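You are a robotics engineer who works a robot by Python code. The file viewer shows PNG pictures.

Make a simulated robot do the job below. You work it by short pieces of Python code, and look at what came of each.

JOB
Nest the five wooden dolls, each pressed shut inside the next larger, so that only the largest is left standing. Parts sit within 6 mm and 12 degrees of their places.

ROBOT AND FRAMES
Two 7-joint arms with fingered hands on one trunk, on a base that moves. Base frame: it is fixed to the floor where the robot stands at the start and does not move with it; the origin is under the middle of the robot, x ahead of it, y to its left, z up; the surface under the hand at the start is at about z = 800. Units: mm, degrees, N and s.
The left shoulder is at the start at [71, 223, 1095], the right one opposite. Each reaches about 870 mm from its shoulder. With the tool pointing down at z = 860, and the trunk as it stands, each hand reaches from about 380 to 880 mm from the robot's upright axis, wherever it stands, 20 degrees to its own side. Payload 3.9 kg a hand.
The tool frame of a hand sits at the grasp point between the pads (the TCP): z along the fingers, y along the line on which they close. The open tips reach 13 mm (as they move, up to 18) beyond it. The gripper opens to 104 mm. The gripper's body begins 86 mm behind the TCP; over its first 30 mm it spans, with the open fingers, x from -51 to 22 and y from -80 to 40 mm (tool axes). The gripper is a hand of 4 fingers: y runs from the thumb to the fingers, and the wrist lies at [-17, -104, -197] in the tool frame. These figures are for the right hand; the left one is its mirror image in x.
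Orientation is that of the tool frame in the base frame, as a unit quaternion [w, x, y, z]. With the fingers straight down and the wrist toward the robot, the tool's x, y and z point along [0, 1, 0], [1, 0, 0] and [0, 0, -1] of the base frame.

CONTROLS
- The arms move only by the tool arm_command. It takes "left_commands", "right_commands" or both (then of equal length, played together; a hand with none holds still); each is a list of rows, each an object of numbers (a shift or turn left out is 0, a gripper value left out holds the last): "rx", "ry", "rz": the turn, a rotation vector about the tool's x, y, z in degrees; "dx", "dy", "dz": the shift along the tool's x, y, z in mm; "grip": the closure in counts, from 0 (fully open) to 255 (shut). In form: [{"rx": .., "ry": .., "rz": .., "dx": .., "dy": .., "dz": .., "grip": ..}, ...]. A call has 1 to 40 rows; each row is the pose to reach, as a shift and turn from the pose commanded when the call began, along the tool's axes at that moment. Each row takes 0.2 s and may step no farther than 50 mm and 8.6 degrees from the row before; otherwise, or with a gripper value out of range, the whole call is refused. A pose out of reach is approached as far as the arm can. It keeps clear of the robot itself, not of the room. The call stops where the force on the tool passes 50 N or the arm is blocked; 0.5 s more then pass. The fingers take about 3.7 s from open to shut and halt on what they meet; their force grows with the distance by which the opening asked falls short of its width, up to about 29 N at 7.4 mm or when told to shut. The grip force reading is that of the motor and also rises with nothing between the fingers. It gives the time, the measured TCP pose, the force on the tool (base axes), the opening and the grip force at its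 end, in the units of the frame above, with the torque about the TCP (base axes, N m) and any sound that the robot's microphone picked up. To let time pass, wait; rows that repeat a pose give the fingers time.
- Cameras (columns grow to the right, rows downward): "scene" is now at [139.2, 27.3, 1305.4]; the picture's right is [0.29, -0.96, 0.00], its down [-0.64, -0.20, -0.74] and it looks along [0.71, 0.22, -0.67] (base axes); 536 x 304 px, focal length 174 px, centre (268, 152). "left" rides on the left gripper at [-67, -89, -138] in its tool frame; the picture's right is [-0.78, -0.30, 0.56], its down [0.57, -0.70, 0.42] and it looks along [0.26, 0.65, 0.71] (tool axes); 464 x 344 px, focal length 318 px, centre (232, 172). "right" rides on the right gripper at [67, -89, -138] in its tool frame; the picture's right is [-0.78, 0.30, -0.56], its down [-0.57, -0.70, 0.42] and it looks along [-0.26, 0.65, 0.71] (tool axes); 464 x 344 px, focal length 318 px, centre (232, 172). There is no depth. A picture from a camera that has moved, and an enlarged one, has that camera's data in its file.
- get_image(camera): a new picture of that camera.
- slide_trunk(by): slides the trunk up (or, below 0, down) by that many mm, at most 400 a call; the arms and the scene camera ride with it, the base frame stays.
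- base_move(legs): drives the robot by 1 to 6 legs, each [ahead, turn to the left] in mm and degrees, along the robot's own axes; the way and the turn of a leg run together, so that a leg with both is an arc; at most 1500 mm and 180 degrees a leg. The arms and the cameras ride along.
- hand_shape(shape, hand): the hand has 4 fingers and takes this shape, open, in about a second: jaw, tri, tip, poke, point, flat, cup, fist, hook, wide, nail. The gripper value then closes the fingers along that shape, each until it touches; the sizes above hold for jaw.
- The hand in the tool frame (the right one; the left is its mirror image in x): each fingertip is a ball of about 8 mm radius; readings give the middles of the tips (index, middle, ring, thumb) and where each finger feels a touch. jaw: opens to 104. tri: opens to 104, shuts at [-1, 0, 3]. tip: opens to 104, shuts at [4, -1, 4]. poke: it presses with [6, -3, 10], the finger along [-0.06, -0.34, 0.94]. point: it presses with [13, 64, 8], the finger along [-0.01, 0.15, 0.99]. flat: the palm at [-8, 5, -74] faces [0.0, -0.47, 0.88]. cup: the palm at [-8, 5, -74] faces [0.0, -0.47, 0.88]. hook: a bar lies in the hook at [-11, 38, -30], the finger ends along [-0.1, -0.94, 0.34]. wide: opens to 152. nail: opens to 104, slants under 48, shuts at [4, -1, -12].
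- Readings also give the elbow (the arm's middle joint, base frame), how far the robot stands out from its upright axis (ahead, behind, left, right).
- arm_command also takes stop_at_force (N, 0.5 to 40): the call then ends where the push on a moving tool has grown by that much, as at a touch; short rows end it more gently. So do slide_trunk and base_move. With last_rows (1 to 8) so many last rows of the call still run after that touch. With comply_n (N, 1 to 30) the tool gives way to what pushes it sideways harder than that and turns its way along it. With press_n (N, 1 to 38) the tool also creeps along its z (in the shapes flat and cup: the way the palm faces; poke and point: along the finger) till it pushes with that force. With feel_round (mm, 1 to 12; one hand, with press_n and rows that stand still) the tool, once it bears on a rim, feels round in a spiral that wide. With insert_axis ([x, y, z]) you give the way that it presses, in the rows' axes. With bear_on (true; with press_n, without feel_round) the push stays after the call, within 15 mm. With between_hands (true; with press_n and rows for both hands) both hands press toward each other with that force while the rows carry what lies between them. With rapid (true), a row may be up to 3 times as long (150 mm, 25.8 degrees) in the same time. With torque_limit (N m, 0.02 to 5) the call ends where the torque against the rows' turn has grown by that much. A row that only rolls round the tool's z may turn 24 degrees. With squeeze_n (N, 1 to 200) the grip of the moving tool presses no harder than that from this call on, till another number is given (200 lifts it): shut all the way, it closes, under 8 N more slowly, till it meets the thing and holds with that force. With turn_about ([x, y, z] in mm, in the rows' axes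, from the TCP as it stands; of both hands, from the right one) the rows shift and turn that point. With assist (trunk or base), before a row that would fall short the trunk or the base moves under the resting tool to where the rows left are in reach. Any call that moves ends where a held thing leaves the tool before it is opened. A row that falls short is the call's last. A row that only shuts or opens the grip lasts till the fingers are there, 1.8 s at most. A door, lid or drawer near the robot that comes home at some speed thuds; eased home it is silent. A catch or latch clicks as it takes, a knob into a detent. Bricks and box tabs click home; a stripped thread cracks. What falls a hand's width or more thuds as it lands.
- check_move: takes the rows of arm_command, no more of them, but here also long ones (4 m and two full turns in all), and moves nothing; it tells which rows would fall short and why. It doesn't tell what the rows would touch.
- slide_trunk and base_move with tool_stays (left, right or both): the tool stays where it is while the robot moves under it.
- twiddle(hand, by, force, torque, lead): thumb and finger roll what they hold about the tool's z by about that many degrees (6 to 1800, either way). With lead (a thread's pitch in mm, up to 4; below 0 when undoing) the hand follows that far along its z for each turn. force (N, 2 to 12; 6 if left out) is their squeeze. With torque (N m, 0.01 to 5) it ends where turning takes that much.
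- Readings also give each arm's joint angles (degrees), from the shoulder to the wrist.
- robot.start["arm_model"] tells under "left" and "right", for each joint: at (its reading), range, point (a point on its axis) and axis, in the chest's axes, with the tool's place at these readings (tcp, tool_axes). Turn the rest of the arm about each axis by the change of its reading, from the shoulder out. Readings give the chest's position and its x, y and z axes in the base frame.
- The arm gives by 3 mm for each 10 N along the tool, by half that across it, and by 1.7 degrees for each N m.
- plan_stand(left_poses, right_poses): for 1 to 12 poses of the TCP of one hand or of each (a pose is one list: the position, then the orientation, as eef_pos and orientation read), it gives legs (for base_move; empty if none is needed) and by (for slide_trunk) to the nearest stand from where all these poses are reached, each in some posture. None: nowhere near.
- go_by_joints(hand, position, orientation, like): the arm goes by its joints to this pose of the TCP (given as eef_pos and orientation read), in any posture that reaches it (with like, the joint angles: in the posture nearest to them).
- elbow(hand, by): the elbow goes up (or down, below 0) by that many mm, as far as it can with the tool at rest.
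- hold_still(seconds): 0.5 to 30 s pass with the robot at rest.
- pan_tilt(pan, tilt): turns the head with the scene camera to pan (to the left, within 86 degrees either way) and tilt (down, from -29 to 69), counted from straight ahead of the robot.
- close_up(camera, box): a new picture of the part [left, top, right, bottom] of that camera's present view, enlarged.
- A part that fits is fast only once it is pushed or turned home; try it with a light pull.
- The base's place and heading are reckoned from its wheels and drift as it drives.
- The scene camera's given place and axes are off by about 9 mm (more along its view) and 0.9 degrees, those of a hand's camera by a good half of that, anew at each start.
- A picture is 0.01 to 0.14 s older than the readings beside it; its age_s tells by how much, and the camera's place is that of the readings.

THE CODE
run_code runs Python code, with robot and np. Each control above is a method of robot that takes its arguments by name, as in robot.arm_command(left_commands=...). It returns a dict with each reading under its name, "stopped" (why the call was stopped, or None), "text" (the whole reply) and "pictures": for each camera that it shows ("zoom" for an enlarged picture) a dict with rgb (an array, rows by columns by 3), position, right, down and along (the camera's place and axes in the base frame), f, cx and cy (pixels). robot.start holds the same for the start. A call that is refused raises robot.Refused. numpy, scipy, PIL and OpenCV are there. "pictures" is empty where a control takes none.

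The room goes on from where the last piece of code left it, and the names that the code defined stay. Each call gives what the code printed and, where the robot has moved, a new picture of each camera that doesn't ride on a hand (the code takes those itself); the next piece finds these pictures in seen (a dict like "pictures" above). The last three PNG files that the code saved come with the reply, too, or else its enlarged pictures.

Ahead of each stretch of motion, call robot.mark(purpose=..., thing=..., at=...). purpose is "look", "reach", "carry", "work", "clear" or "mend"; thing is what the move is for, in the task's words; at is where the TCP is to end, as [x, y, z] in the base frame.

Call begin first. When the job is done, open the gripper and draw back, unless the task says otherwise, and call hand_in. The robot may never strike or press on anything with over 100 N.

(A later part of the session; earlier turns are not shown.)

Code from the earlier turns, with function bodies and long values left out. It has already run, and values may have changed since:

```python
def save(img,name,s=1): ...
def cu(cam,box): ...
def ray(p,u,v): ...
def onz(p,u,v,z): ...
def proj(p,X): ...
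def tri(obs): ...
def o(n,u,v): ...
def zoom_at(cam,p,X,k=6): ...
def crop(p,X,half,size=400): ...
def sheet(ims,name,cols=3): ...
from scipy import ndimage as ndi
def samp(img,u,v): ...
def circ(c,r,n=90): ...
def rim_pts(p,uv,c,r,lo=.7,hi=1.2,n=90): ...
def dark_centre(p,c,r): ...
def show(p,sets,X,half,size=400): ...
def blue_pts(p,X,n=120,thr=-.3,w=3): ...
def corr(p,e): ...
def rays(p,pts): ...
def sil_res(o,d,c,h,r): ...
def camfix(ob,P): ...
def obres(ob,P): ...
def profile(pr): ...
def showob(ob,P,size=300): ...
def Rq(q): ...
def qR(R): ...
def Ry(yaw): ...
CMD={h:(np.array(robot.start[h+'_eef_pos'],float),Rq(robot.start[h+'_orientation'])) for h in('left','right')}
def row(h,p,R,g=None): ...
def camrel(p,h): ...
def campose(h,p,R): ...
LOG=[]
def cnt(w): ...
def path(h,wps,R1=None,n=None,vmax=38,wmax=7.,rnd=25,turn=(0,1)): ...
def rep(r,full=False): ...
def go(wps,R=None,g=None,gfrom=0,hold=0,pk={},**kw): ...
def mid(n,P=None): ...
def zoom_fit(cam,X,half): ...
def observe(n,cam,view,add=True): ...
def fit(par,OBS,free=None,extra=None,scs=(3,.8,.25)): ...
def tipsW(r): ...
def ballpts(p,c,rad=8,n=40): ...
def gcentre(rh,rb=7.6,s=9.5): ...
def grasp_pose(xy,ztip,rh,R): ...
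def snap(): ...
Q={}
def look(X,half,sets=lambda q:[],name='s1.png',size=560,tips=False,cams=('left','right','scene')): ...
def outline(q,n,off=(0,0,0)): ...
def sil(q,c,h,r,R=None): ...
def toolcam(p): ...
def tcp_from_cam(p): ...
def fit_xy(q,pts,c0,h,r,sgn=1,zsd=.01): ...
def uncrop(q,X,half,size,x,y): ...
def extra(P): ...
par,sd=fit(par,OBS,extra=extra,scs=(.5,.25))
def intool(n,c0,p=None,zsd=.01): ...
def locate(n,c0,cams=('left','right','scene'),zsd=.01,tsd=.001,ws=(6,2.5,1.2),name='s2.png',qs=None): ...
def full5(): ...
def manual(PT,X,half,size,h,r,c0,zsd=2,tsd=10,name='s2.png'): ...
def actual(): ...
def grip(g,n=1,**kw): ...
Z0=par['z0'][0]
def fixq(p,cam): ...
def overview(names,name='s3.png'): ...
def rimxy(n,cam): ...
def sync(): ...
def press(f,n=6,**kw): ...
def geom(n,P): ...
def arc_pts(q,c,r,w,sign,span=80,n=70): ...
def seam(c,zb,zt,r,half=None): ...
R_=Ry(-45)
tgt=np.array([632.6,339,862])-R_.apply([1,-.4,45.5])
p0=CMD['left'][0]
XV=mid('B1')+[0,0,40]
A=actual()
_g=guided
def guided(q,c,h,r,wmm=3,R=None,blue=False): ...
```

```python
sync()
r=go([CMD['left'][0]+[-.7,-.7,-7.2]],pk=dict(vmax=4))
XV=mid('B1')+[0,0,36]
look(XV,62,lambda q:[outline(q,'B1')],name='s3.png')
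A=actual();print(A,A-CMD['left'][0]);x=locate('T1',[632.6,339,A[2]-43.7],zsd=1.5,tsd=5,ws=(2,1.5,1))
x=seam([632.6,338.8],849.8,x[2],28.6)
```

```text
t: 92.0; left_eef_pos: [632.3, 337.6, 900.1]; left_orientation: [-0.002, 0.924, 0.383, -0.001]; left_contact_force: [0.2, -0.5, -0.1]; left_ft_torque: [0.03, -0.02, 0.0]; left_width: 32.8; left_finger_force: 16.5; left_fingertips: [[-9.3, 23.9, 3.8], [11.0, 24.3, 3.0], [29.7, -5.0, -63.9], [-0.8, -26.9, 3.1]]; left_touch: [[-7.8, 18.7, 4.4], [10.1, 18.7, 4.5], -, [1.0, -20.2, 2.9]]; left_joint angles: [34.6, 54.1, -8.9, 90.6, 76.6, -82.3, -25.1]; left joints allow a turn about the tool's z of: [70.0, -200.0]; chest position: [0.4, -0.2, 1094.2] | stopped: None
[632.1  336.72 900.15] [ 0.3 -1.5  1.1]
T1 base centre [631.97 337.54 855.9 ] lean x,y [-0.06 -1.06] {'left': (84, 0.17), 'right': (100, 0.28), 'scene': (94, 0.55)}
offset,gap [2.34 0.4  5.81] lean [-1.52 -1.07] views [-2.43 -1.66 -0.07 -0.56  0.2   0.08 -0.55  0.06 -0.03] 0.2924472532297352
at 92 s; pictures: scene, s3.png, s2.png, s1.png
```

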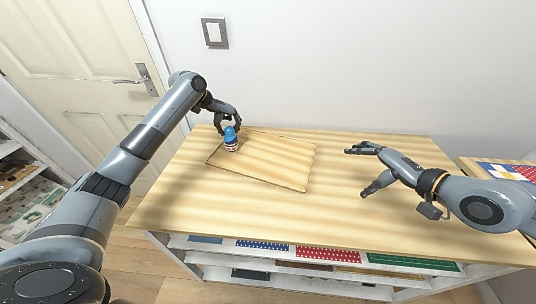

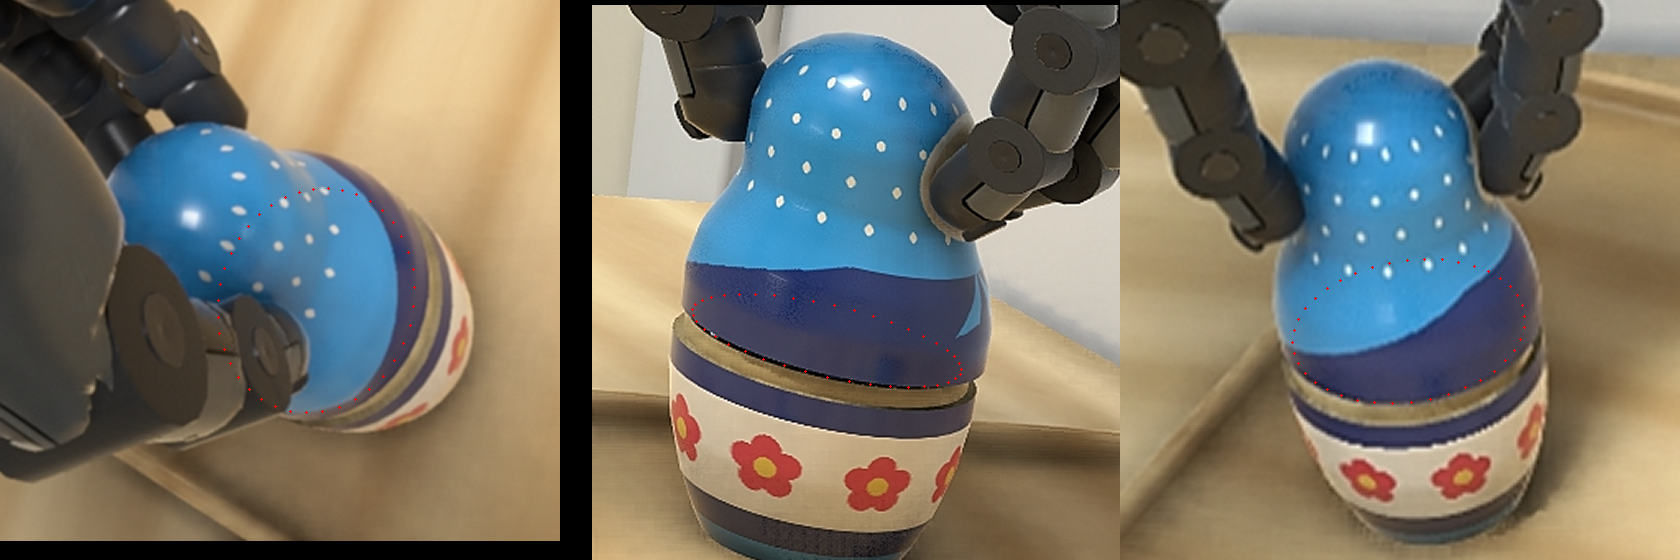

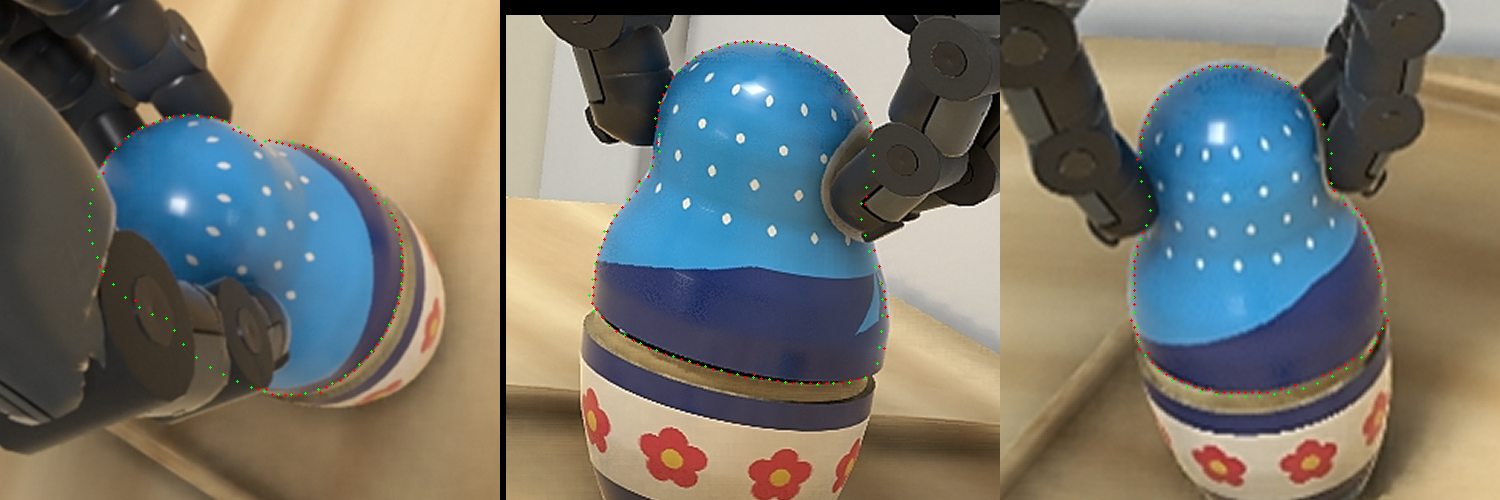

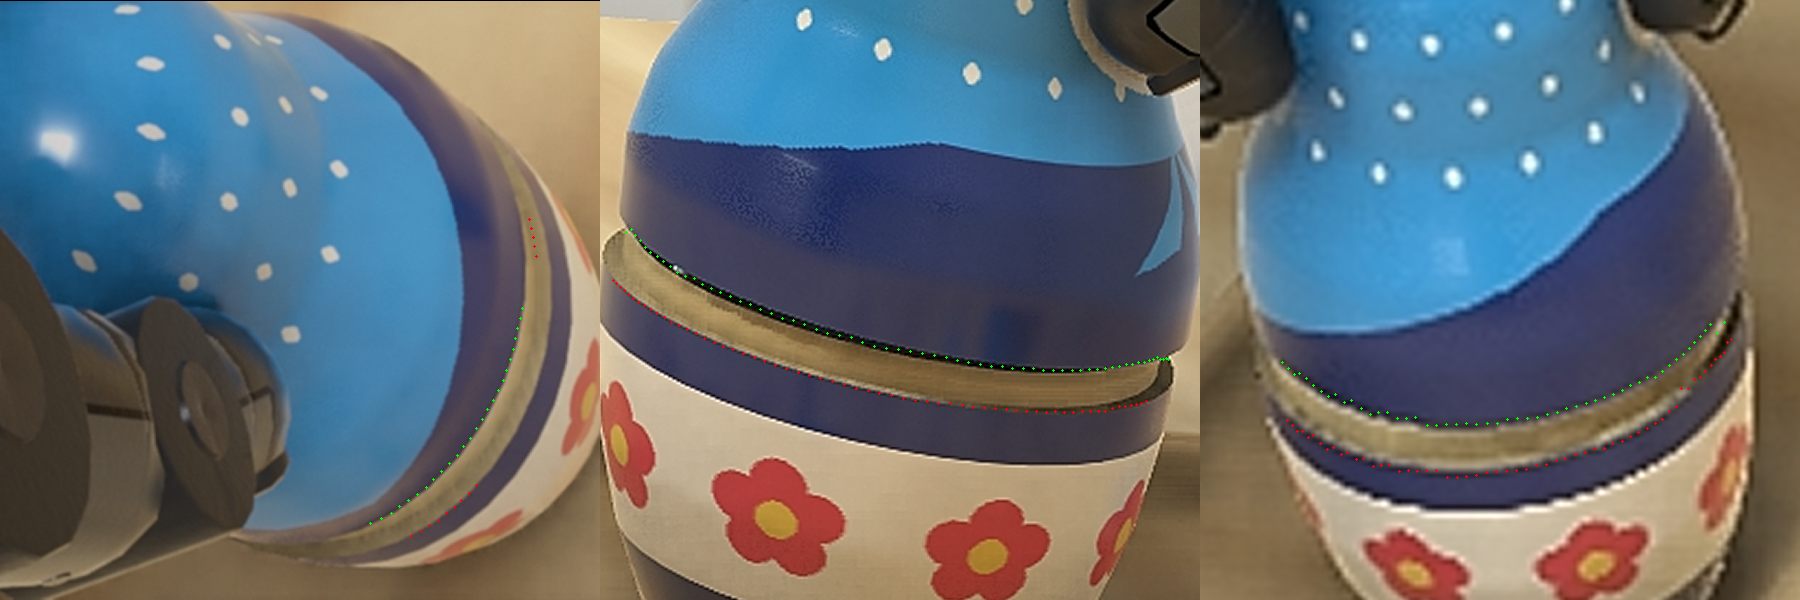

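```python
def band_pts(q,c,r,w,span=82,n=70):
    g0=ndi.gaussian_filter(q['rgb'].astype(float).mean(2),.7);H,W=g0.shape
    a0=np.arctan2(q['position'][1]-c[1],q['position'][0]-c[0]);out=[];s=np.linspace(-w,w,121)
    for a in a0+np.radians(np.linspace(-span,span,n)):
        uv=proj(q,c+r*np.array([np.cos(a),np.sin(a),0])+s[:,None]*[0,0,1])
        if uv.min()<1 or uv[:,0].max()>W-1 or uv[:,1].max()>H-1: continue
        v=samp(g0,uv[:,0],uv[:,1]);g=-np.gradient(ndi.gaussian_filter1d(v,2));i=g.argmax()
        if 3<i<117 and v.max()-v.min()>40: out.append(uv[i])
    return np.array(out).reshape(-1,2)
def relfit():
    look(XV,62,name='s3.png');Q2={};ims=[];C=np.array([632.55,338.85,842.8])
    for cam in('right','left','scene'):
        c=C.copy()
        for w in(5,2.5):
            pts=band_pts(Q[cam],c,28.8,w);c,e=fit_xy(Q[cam],pts,c,np.zeros(1),np.array([28.8]))
        if cam=='right':
            d=c-Q[cam]['position'];k=((C-c)[:2]@d[:2])/(d[:2]@d[:2]);c=c+k*d;C[2]=c[2]
        print(cam,c,round(e,2));Q2[cam]=dict(Q[cam]);Q2[cam]['position']=Q[cam]['position']+C-c
        ims.append(show(Q2[cam],[pts,proj(Q2[cam],circ(C,28.8,60))],C,40,500))
    sheet(ims,'s1.png');A=actual()
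    x=locate('T1',[633,338.5,A[2]-44],zsd=1.5,tsd=1.5,ws=(2,1.5,1),qs=Q2);print('offset',x[:2]-C[:2]);return x
x=relfit()
```

```text
right [632.61 338.82 843.41] 0.09
left [631.39 337.84 843.41] 0.04
scene [632.71 338.96 843.41] 0.1
T1 base centre [633.12 338.58 855.94] lean x,y [-0.94 -1.52] {'left': (87, 0.17), 'right': (108, 0.31), 'scene': (104, 0.28)}
offset [ 0.57 -0.27]
at 92 s; pictures: s3.png, s1.png, s2.png
```

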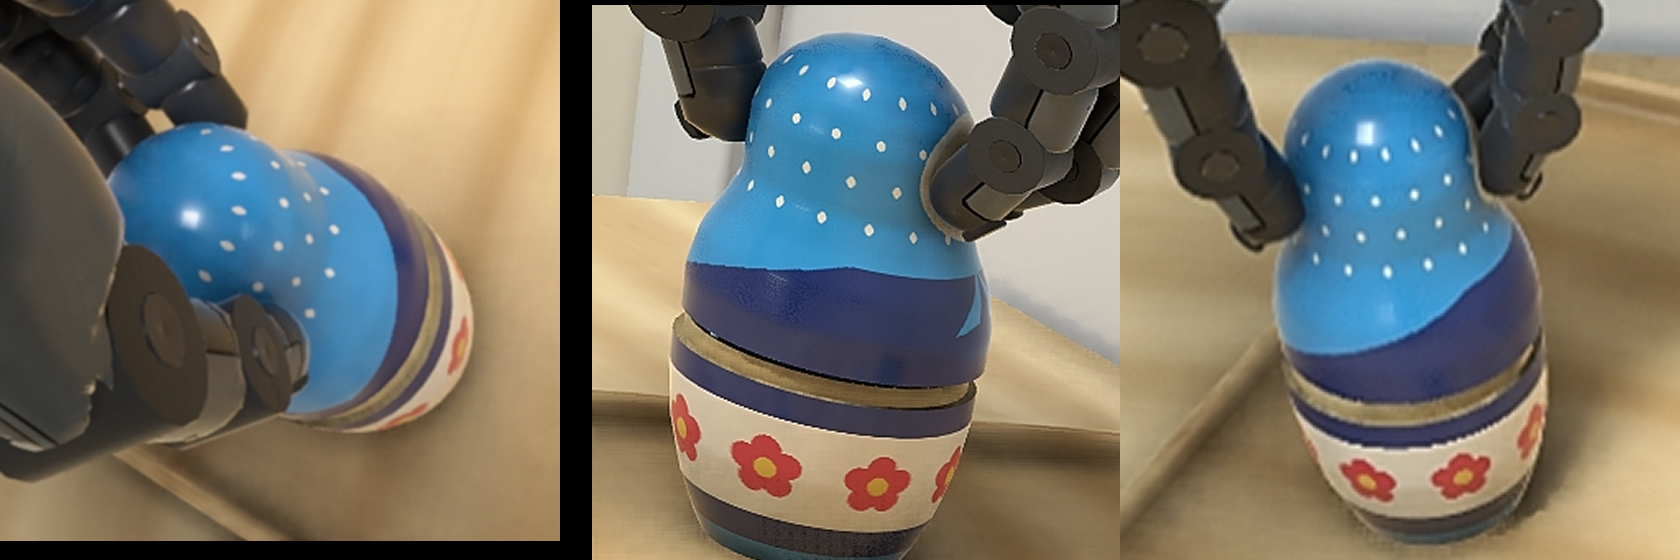

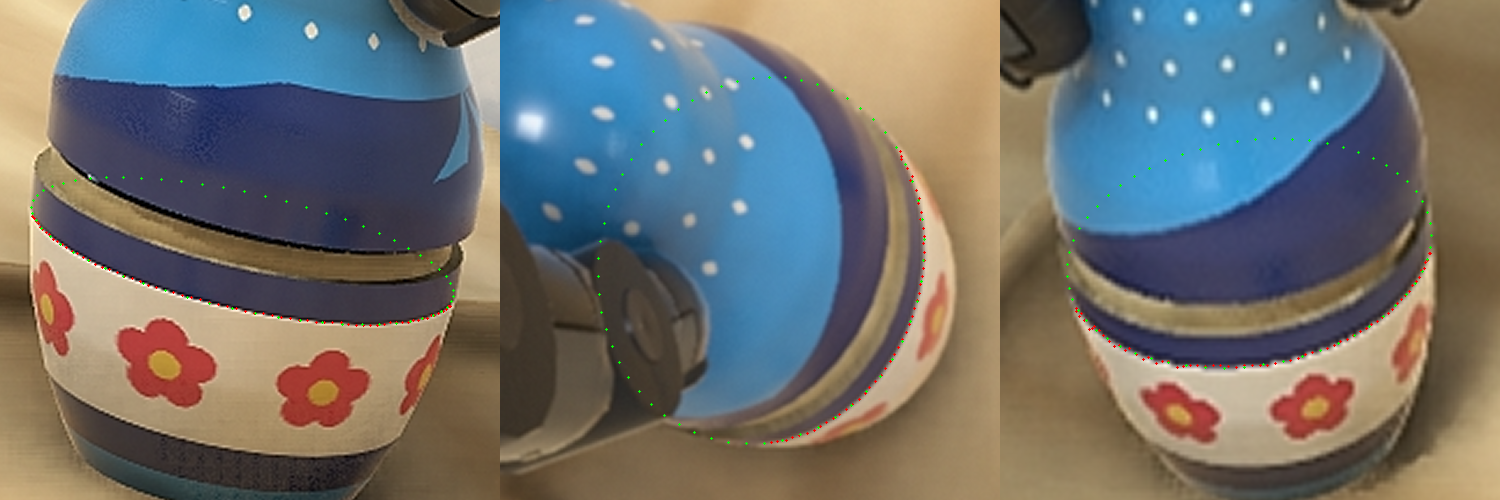

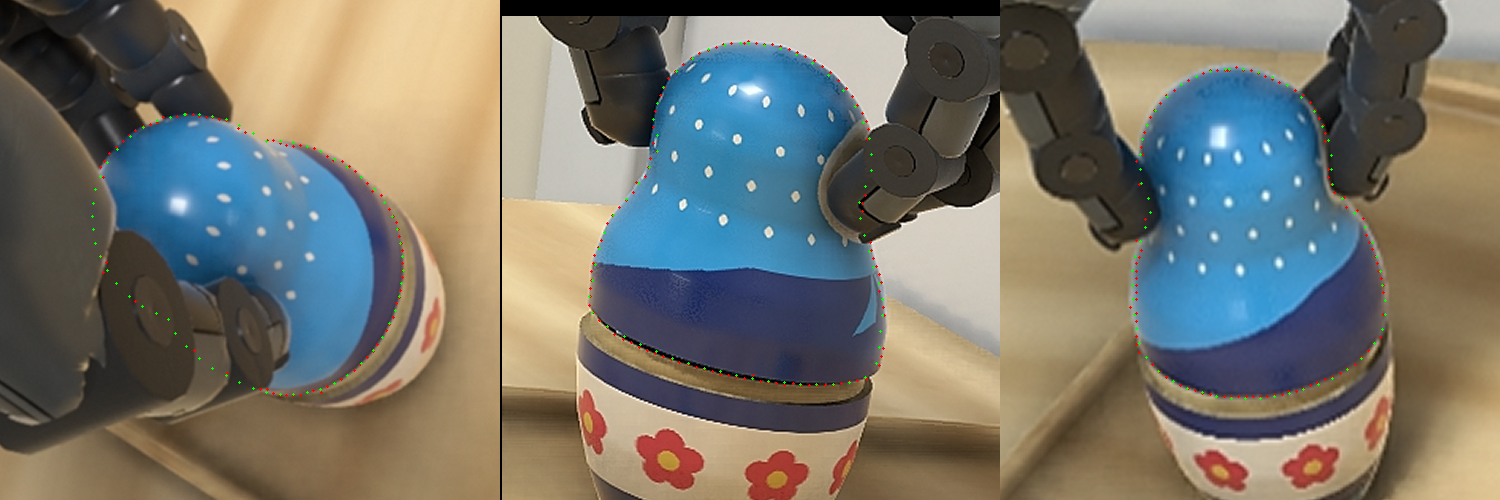

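```python
sync();p0=CMD['left'][0]
robot.mark(purpose='work',thing='largest doll, pressed shut',at=[632,337.5,892])
r=go([p0+[-.65,0,-1],p0+[-.65,0,-6.2]],stop_at_force=4,pk=dict(vmax=1.6,rnd=.4))
x=relfit()
```

```text
t: 93.8; left_eef_pos: [631.1, 336.6, 898.4]; left_orientation: [-0.002, 0.924, 0.383, -0.001]; left_contact_force: [0.1, -0.8, 1.6]; left_ft_torque: [-0.01, 0.0, 0.0]; left_width: 32.7; left_finger_force: 16.9; left_fingertips: [[-9.4, 23.0, 4.1], [11.0, 24.3, 3.0], [29.7, -5.0, -63.9], [0.4, -25.6, 2.9]]; left_touch: [[-7.5, 18.5, 4.4], [9.4, 18.7, 4.0], -, [1.3, -21.3, 3.5]]; left_joint angles: [34.0, 54.1, -8.8, 90.9, 76.5, -82.1, -25.1]; left joints allow a turn about the tool's z of: [70.0, -200.0]; chest position: [-0.1, -0.3, 1094.2]; stopped in row 7 (left hand): the force on the tool changed by as much as was asked; the commanded pose now lies on the row's line, as far along as the tool got | stopped: stopped in row 7 (left hand): the force on the tool changed by as much as was asked; the commanded pose now lies on the row's line, as far along as the tool got
right [633.11 338.55 843.1 ] 0.08
left [632.65 337.78 843.1 ] 0.05
scene [633.58 338.98 843.1 ] 0.12
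T1 base centre [631.52 339.3  853.58] lean x,y [-0.84 -0.88] {'left': (72, 0.13), 'right': (105, 0.14), 'scene': (93, 0.34)}
offset [-1.03  0.45]
at 94 s; pictures: scene, s3.png, s1.png, s2.png
```

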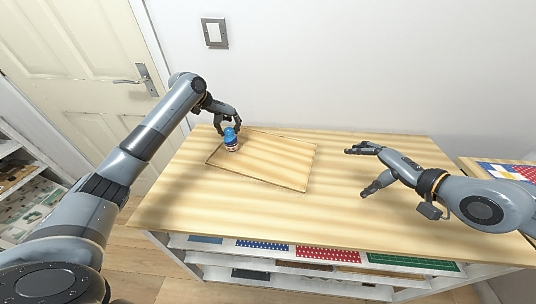

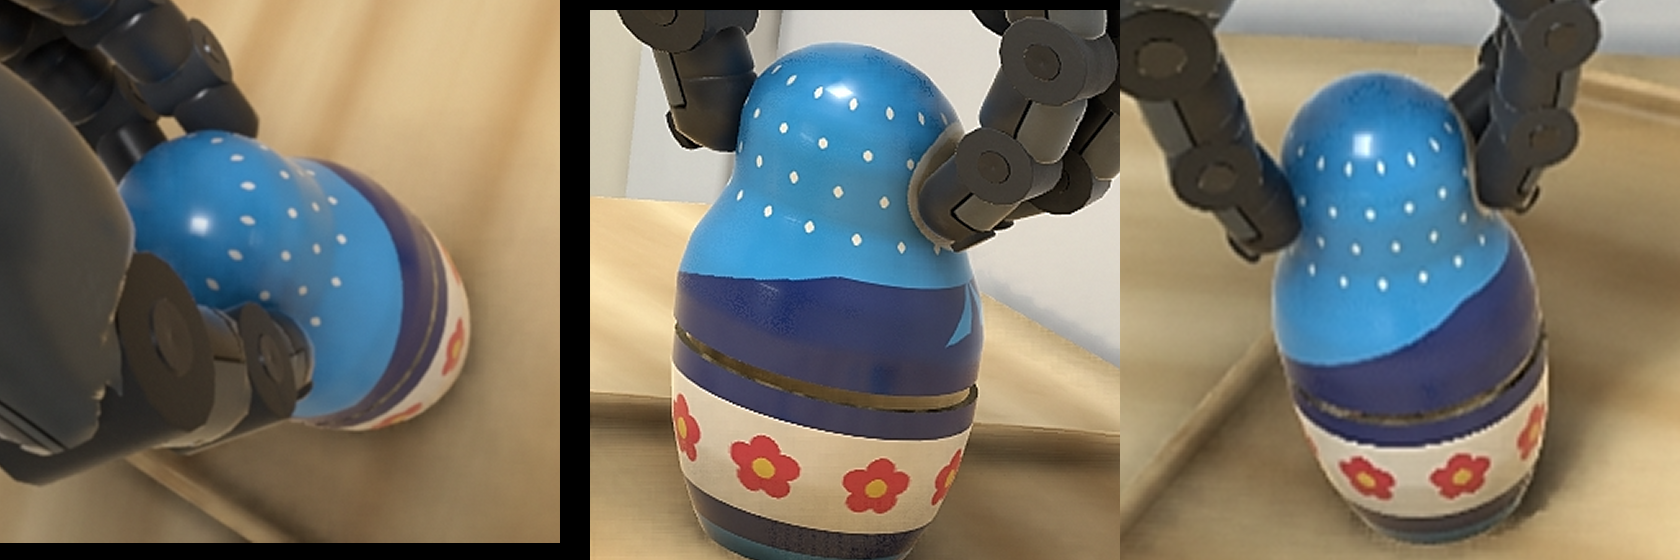

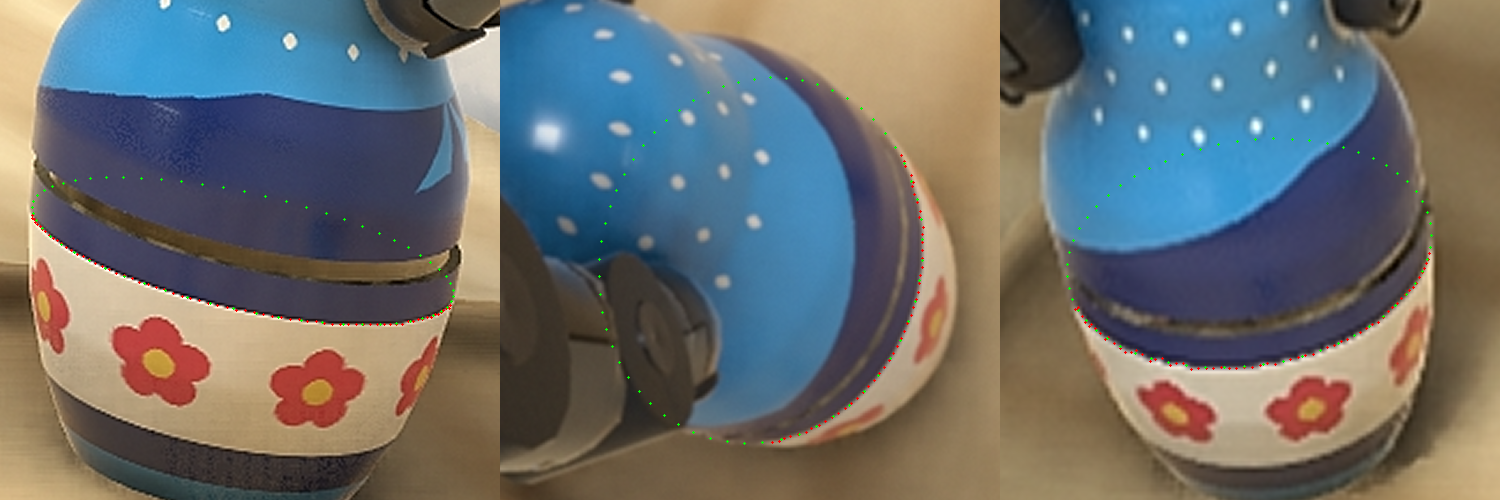

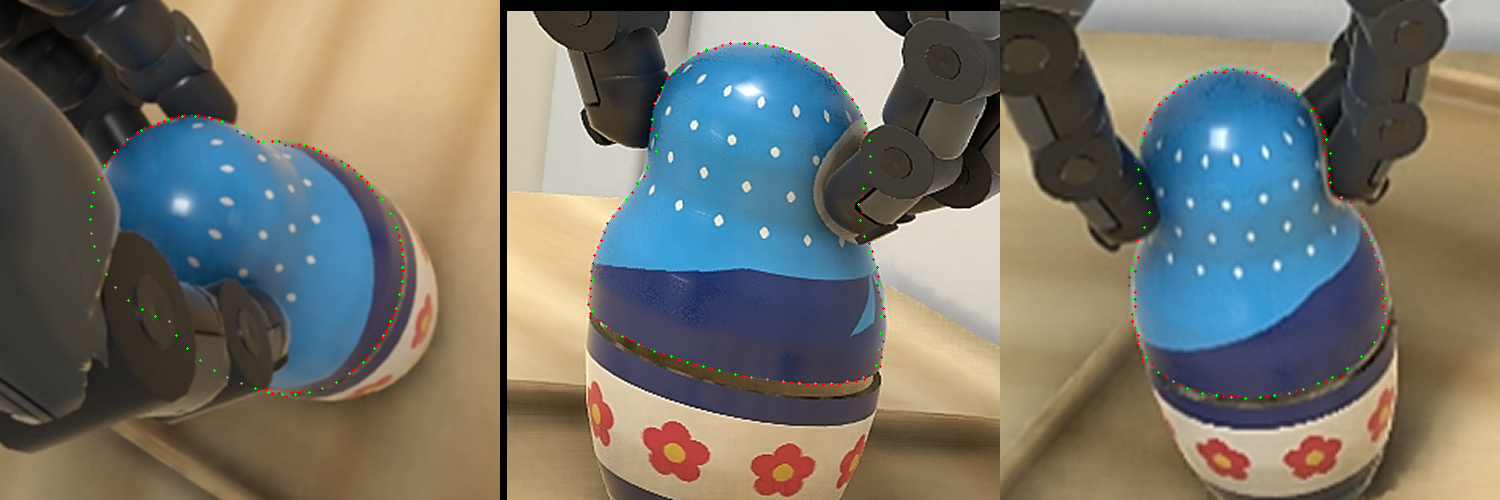

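```python
sync()
r=press(17,8)
XV=mid('B1')+[0,0,28]
look(XV,62)
A=actual();print(A,A-CMD['left'][0])
```

```text
t: 95.5; left_eef_pos: [631.3, 335.3, 893.4]; left_orientation: [0.001, 0.924, 0.383, 0.005]; left_contact_force: [1.3, 0.3, 16.0]; left_mean force: [0.4, 0.44, 11.02]; left_ft_torque: [0.01, -0.04, 0.01]; left_width: 33.1; left_finger_force: 16.7; left_fingertips: [[-9.4, 23.0, 4.1], [10.7, 22.6, 3.4], [29.7, -5.0, -63.9], [0.4, -25.6, 2.9]]; left_touch: [[-8.5, 18.2, 4.6], [9.9, 19.1, 2.9], -, [1.0, -20.5, 2.9]]; left_joint angles: [33.2, 53.7, -8.8, 90.9, 76.0, -80.9, -25.7]; left joints allow a turn about the tool's z of: [70.0, -200.0]; chest position: [-1.8, -0.4, 1094.5]; heard: snap | stopped: None
[630.15 335.87 891.5 ] [-1.2  -0.35  6.1 ]
at 96 s; pictures: scene, s1.png
```

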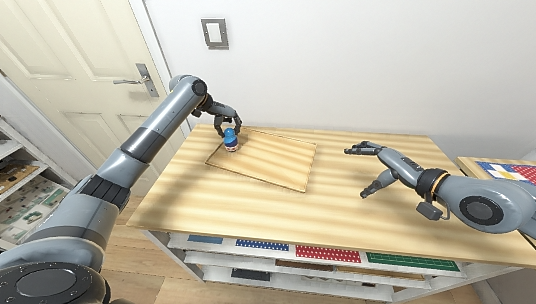

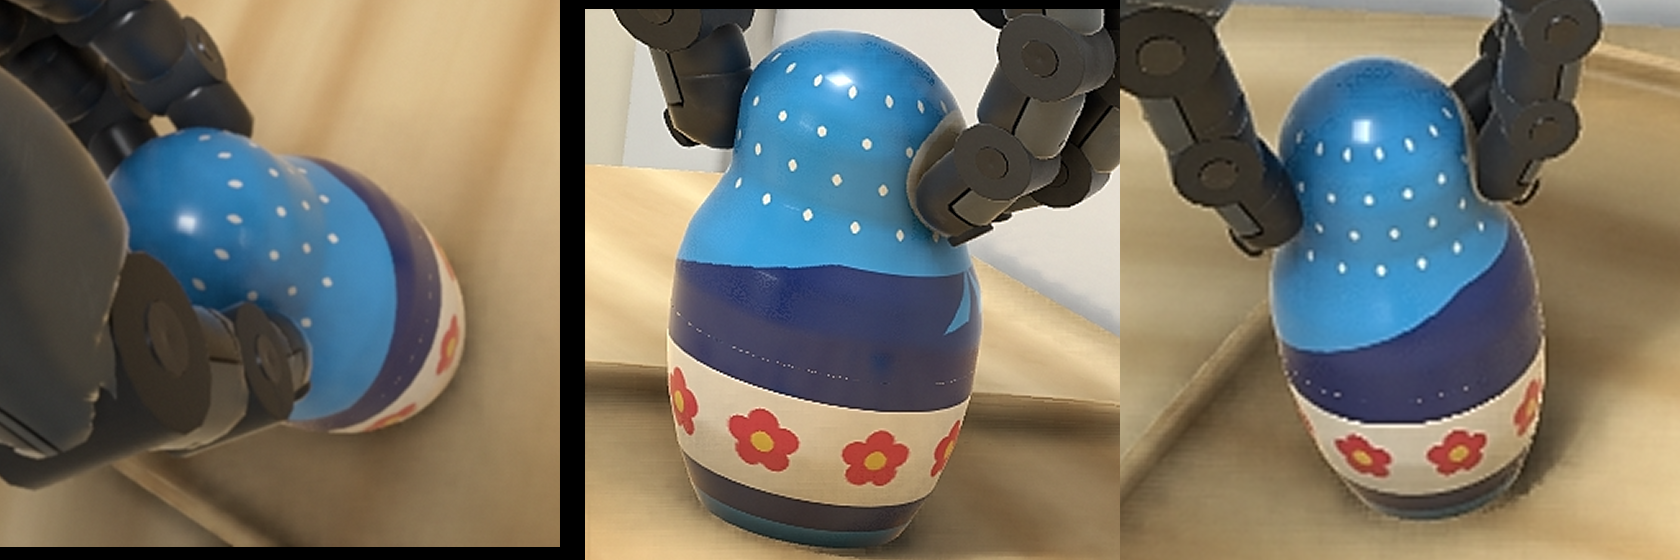

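```python
robot.mark(purpose='work',thing='largest doll, light pull to check the fit',at=[631,336,899])
r=go([CMD['left'][0]+[0,0,16]],pk=dict(vmax=5))
look(XV,66)
A=actual();print(A,A-CMD['left'][0]);x=locate('F1',[631,338,A[2]-88.3],zsd=1.5,tsd=3,ws=(3,1.5,1))
```

```text
t: 97.2; left_eef_pos: [629.9, 336.7, 898.4]; left_orientation: [-0.001, 0.924, 0.383, -0.001]; left_contact_force: [-0.5, -0.5, -0.6]; left_ft_torque: [0.01, -0.02, -0.07]; left_width: 33.2; left_finger_force: 16.9; left_fingertips: [[-9.4, 23.0, 4.1], [10.8, 23.2, 3.8], [29.7, -5.0, -63.9], [-1.1, -25.6, 2.3]]; left_touch: [[-7.8, 17.9, 3.8], [9.9, 17.7, 2.5], -, [1.0, -20.9, 3.2]]; left_joint angles: [33.9, 54.0, -8.7, 91.2, 76.5, -82.1, -24.8]; left joints allow a turn about the tool's z of: [70.0, -110.0]; chest position: [0.7, 0.9, 1095.2] | stopped: None
[629.85 336.67 898.  ] [-1.5   0.45 -3.4 ]
F1 base centre [630.43 338.86 809.88] lean x,y [ 0.47 -0.42] {'left': (56, 0.37), 'right': (100, 0.21), 'scene': (88, 0.38)}
at 97 s; pictures: scene, s1.png, s2.png
```

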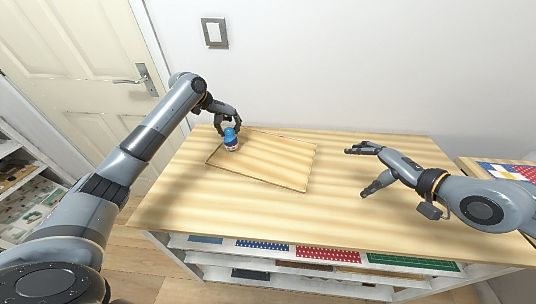

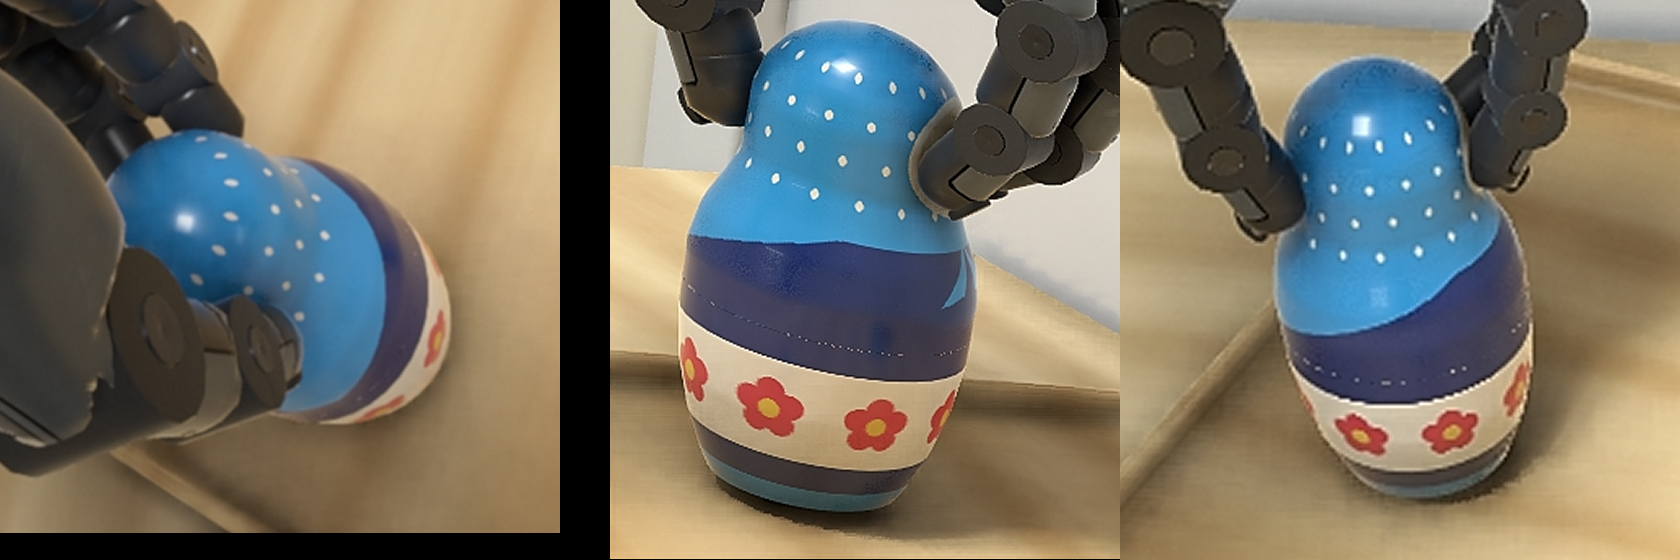

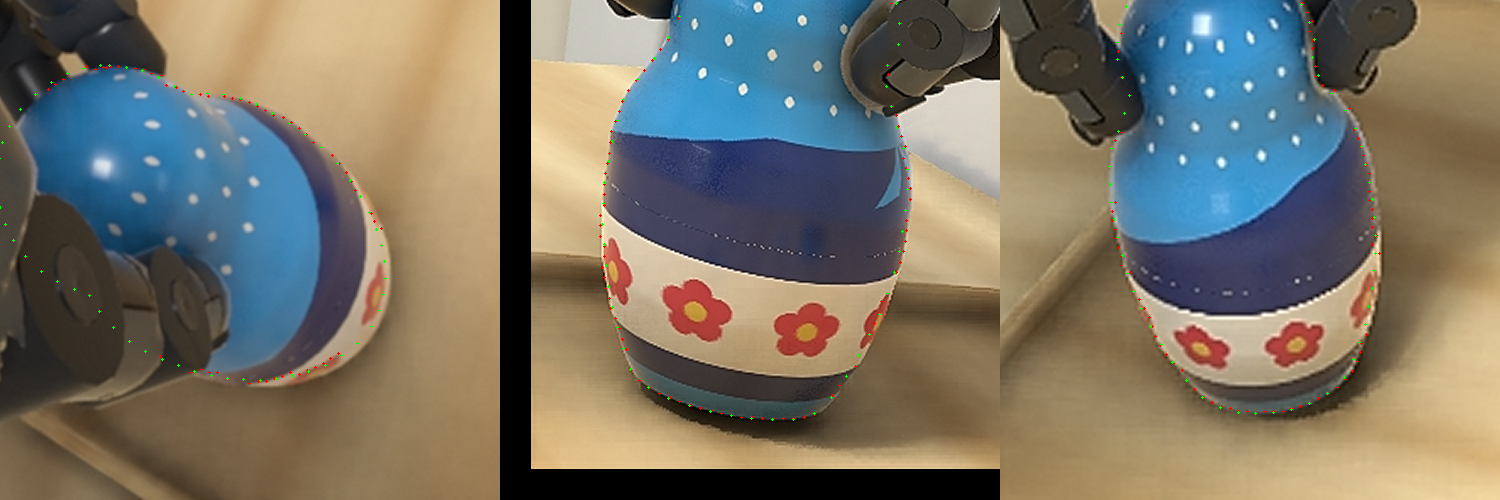

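```python
sync()
robot.mark(purpose='carry',thing='largest doll',at=(CMD['left'][0]-[0,0,5]).tolist())
r=go([CMD['left'][0]+[0,0,-6]],stop_at_force=2.5,pk=dict(vmax=2))
robot.mark(purpose='clear',thing='largest doll',at=[520,400,1020])
r=grip(cnt(62))
look(XV,70)
```

```text
t: 99.0; left_eef_pos: [629.7, 336.8, 894.8]; left_orientation: [-0.001, 0.924, 0.383, -0.001]; left_contact_force: [0.6, -0.3, 1.2]; left_ft_torque: [-0.02, -0.03, -0.01]; left_width: 32.3; left_finger_force: 17.3; left_fingertips: [[-9.4, 23.0, 4.1], [10.8, 23.2, 3.8], [29.7, -5.0, -63.9], [-1.1, -25.6, 2.3]]; left_touch: [[-8.8, 17.9, 3.2], [10.3, 18.6, 4.4], -, [1.2, -19.9, 2.8]]; left_joint angles: [33.4, 54.0, -8.7, 91.2, 76.4, -81.7, -25.2]; left joints allow a turn about the tool's z of: [70.0, -200.0]; chest position: [0.4, 0.8, 1095.2]; stopped in row 6 (left hand): the force on the tool changed by as much as was asked; the commanded pose now lies on the row's line, as far along as the tool got | stopped: stopped in row 6 (left hand): the force on the tool changed by as much as was asked; the commanded pose now lies on the row's line, as far along as the tool got
t: 100.4; left_eef_pos: [629.8, 336.8, 894.3]; left_orientation: [-0.001, 0.924, 0.383, -0.001]; left_contact_force: [-0.6, 0.5, -0.6]; left_mean force: [0.05, 0.2, 0.26]; left_ft_torque: [0.0, 0.01, 0.02]; left_width: 61.7; left_finger_force: 0.0; left_fingertips: [[-9.8, 37.7, 3.9], [10.8, 38.1, 4.4], [29.7, -7.1, -55.2], [0.6, -40.0, 2.9]]; left_joint angles: [33.4, 54.0, -8.7, 91.2, 76.3, -81.8, -25.2]; left joints allow a turn about the tool's z of: [70.0, -200.0]; chest position: [0.6, 0.8, 1095.2] | stopped: None
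at 100 s; pictures: scene, s1.png
```

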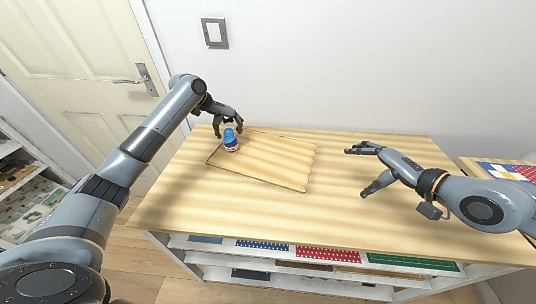

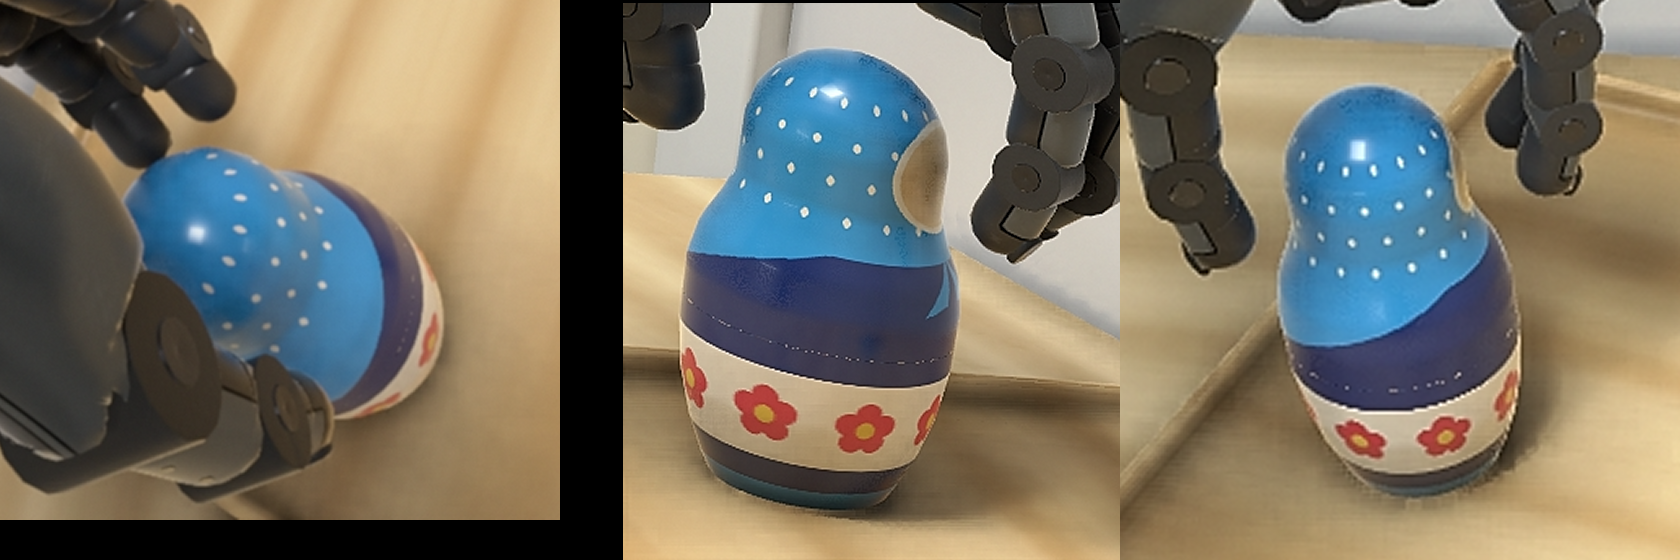

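```python
sync();p0=CMD['left'][0]
r=go([[p0[0],p0[1],965],[530,390,1010]],g=0,pk=dict(vmax=32,rnd=22))
look(XV,70,cams=('right','scene'))
x=locate('F1',[630.5,338.5,Z0],cams=('right','scene'),zsd=1,tsd=3,ws=(3,1.5,1));overview([],'s3.png')
print([l for r_ in LOG for l in r_['text'].split('\n') if l.startswith('heard')])
```

```text
t: 102.6; left_eef_pos: [529.8, 390.1, 1010.0]; left_orientation: [-0.001, 0.924, 0.383, 0.0]; left_contact_force: [-1.4, 0.2, 0.4]; left_ft_torque: [-0.01, -0.02, -0.02]; left_width: 103.7; left_finger_force: 0.0; left_fingertips: [[-11.9, 59.0, 3.0], [11.3, 59.2, 3.1], [29.5, -7.0, -54.2], [-0.4, -61.4, 1.1]]; left_joint angles: [22.9, 65.3, 13.7, 105.4, 90.0, -95.8, -20.1]; left joints allow a turn about the tool's z of: [80.0, -190.0]; chest position: [0.6, 0.8, 1095.2] | stopped: None
F1 base centre [630.7  340.6  805.83] lean x,y [-0.72 -1.07] {'right': (111, 0.23), 'scene': (95, 0.23)}
['heard: snap', 'heard: snap', 'heard: snap', 'heard: snap']
at 103 s; pictures: scene, s1.png, s2.png, s3.png
```

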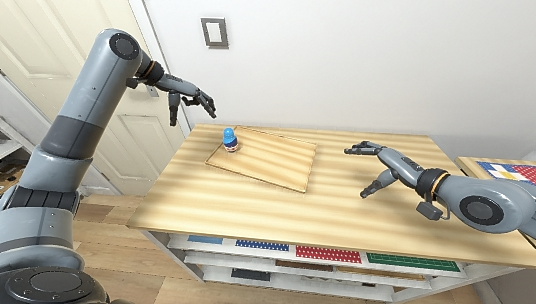

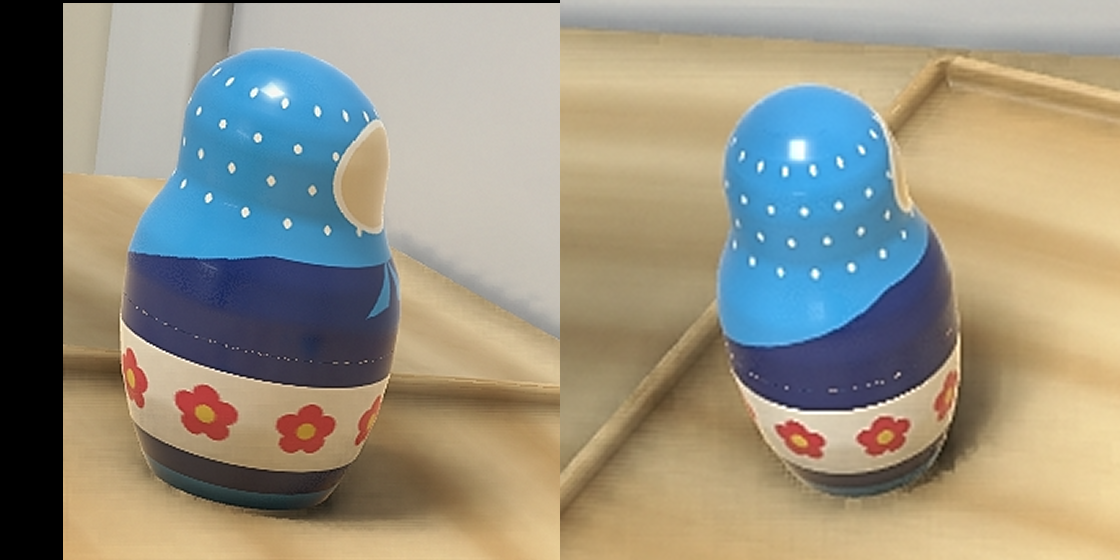

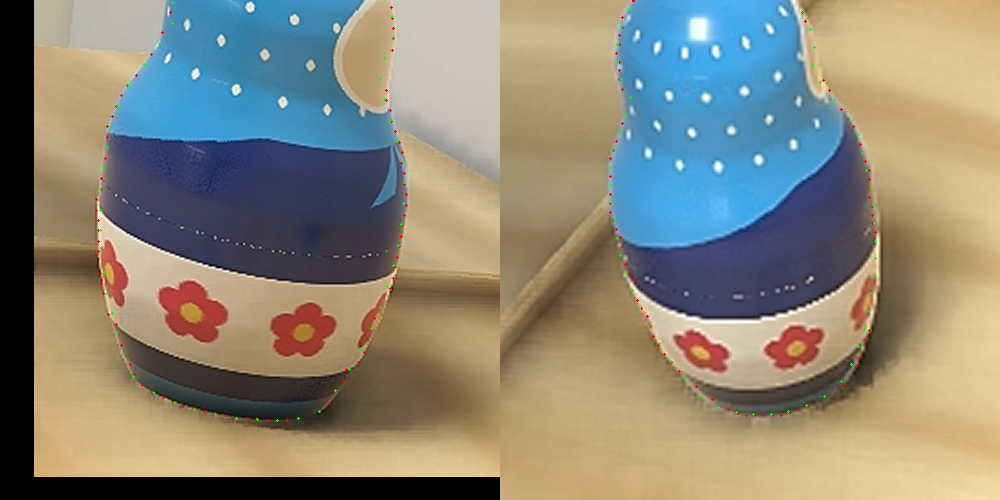

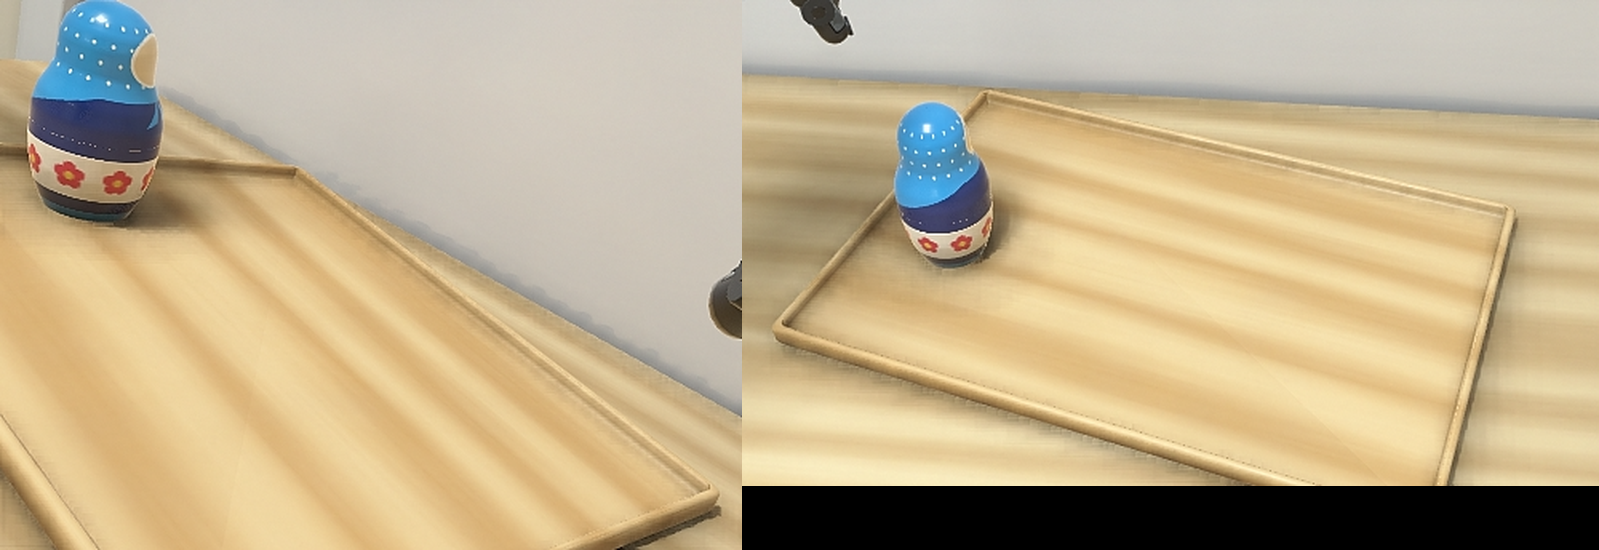

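Request:
hand_in()

```text
Handed in.
```

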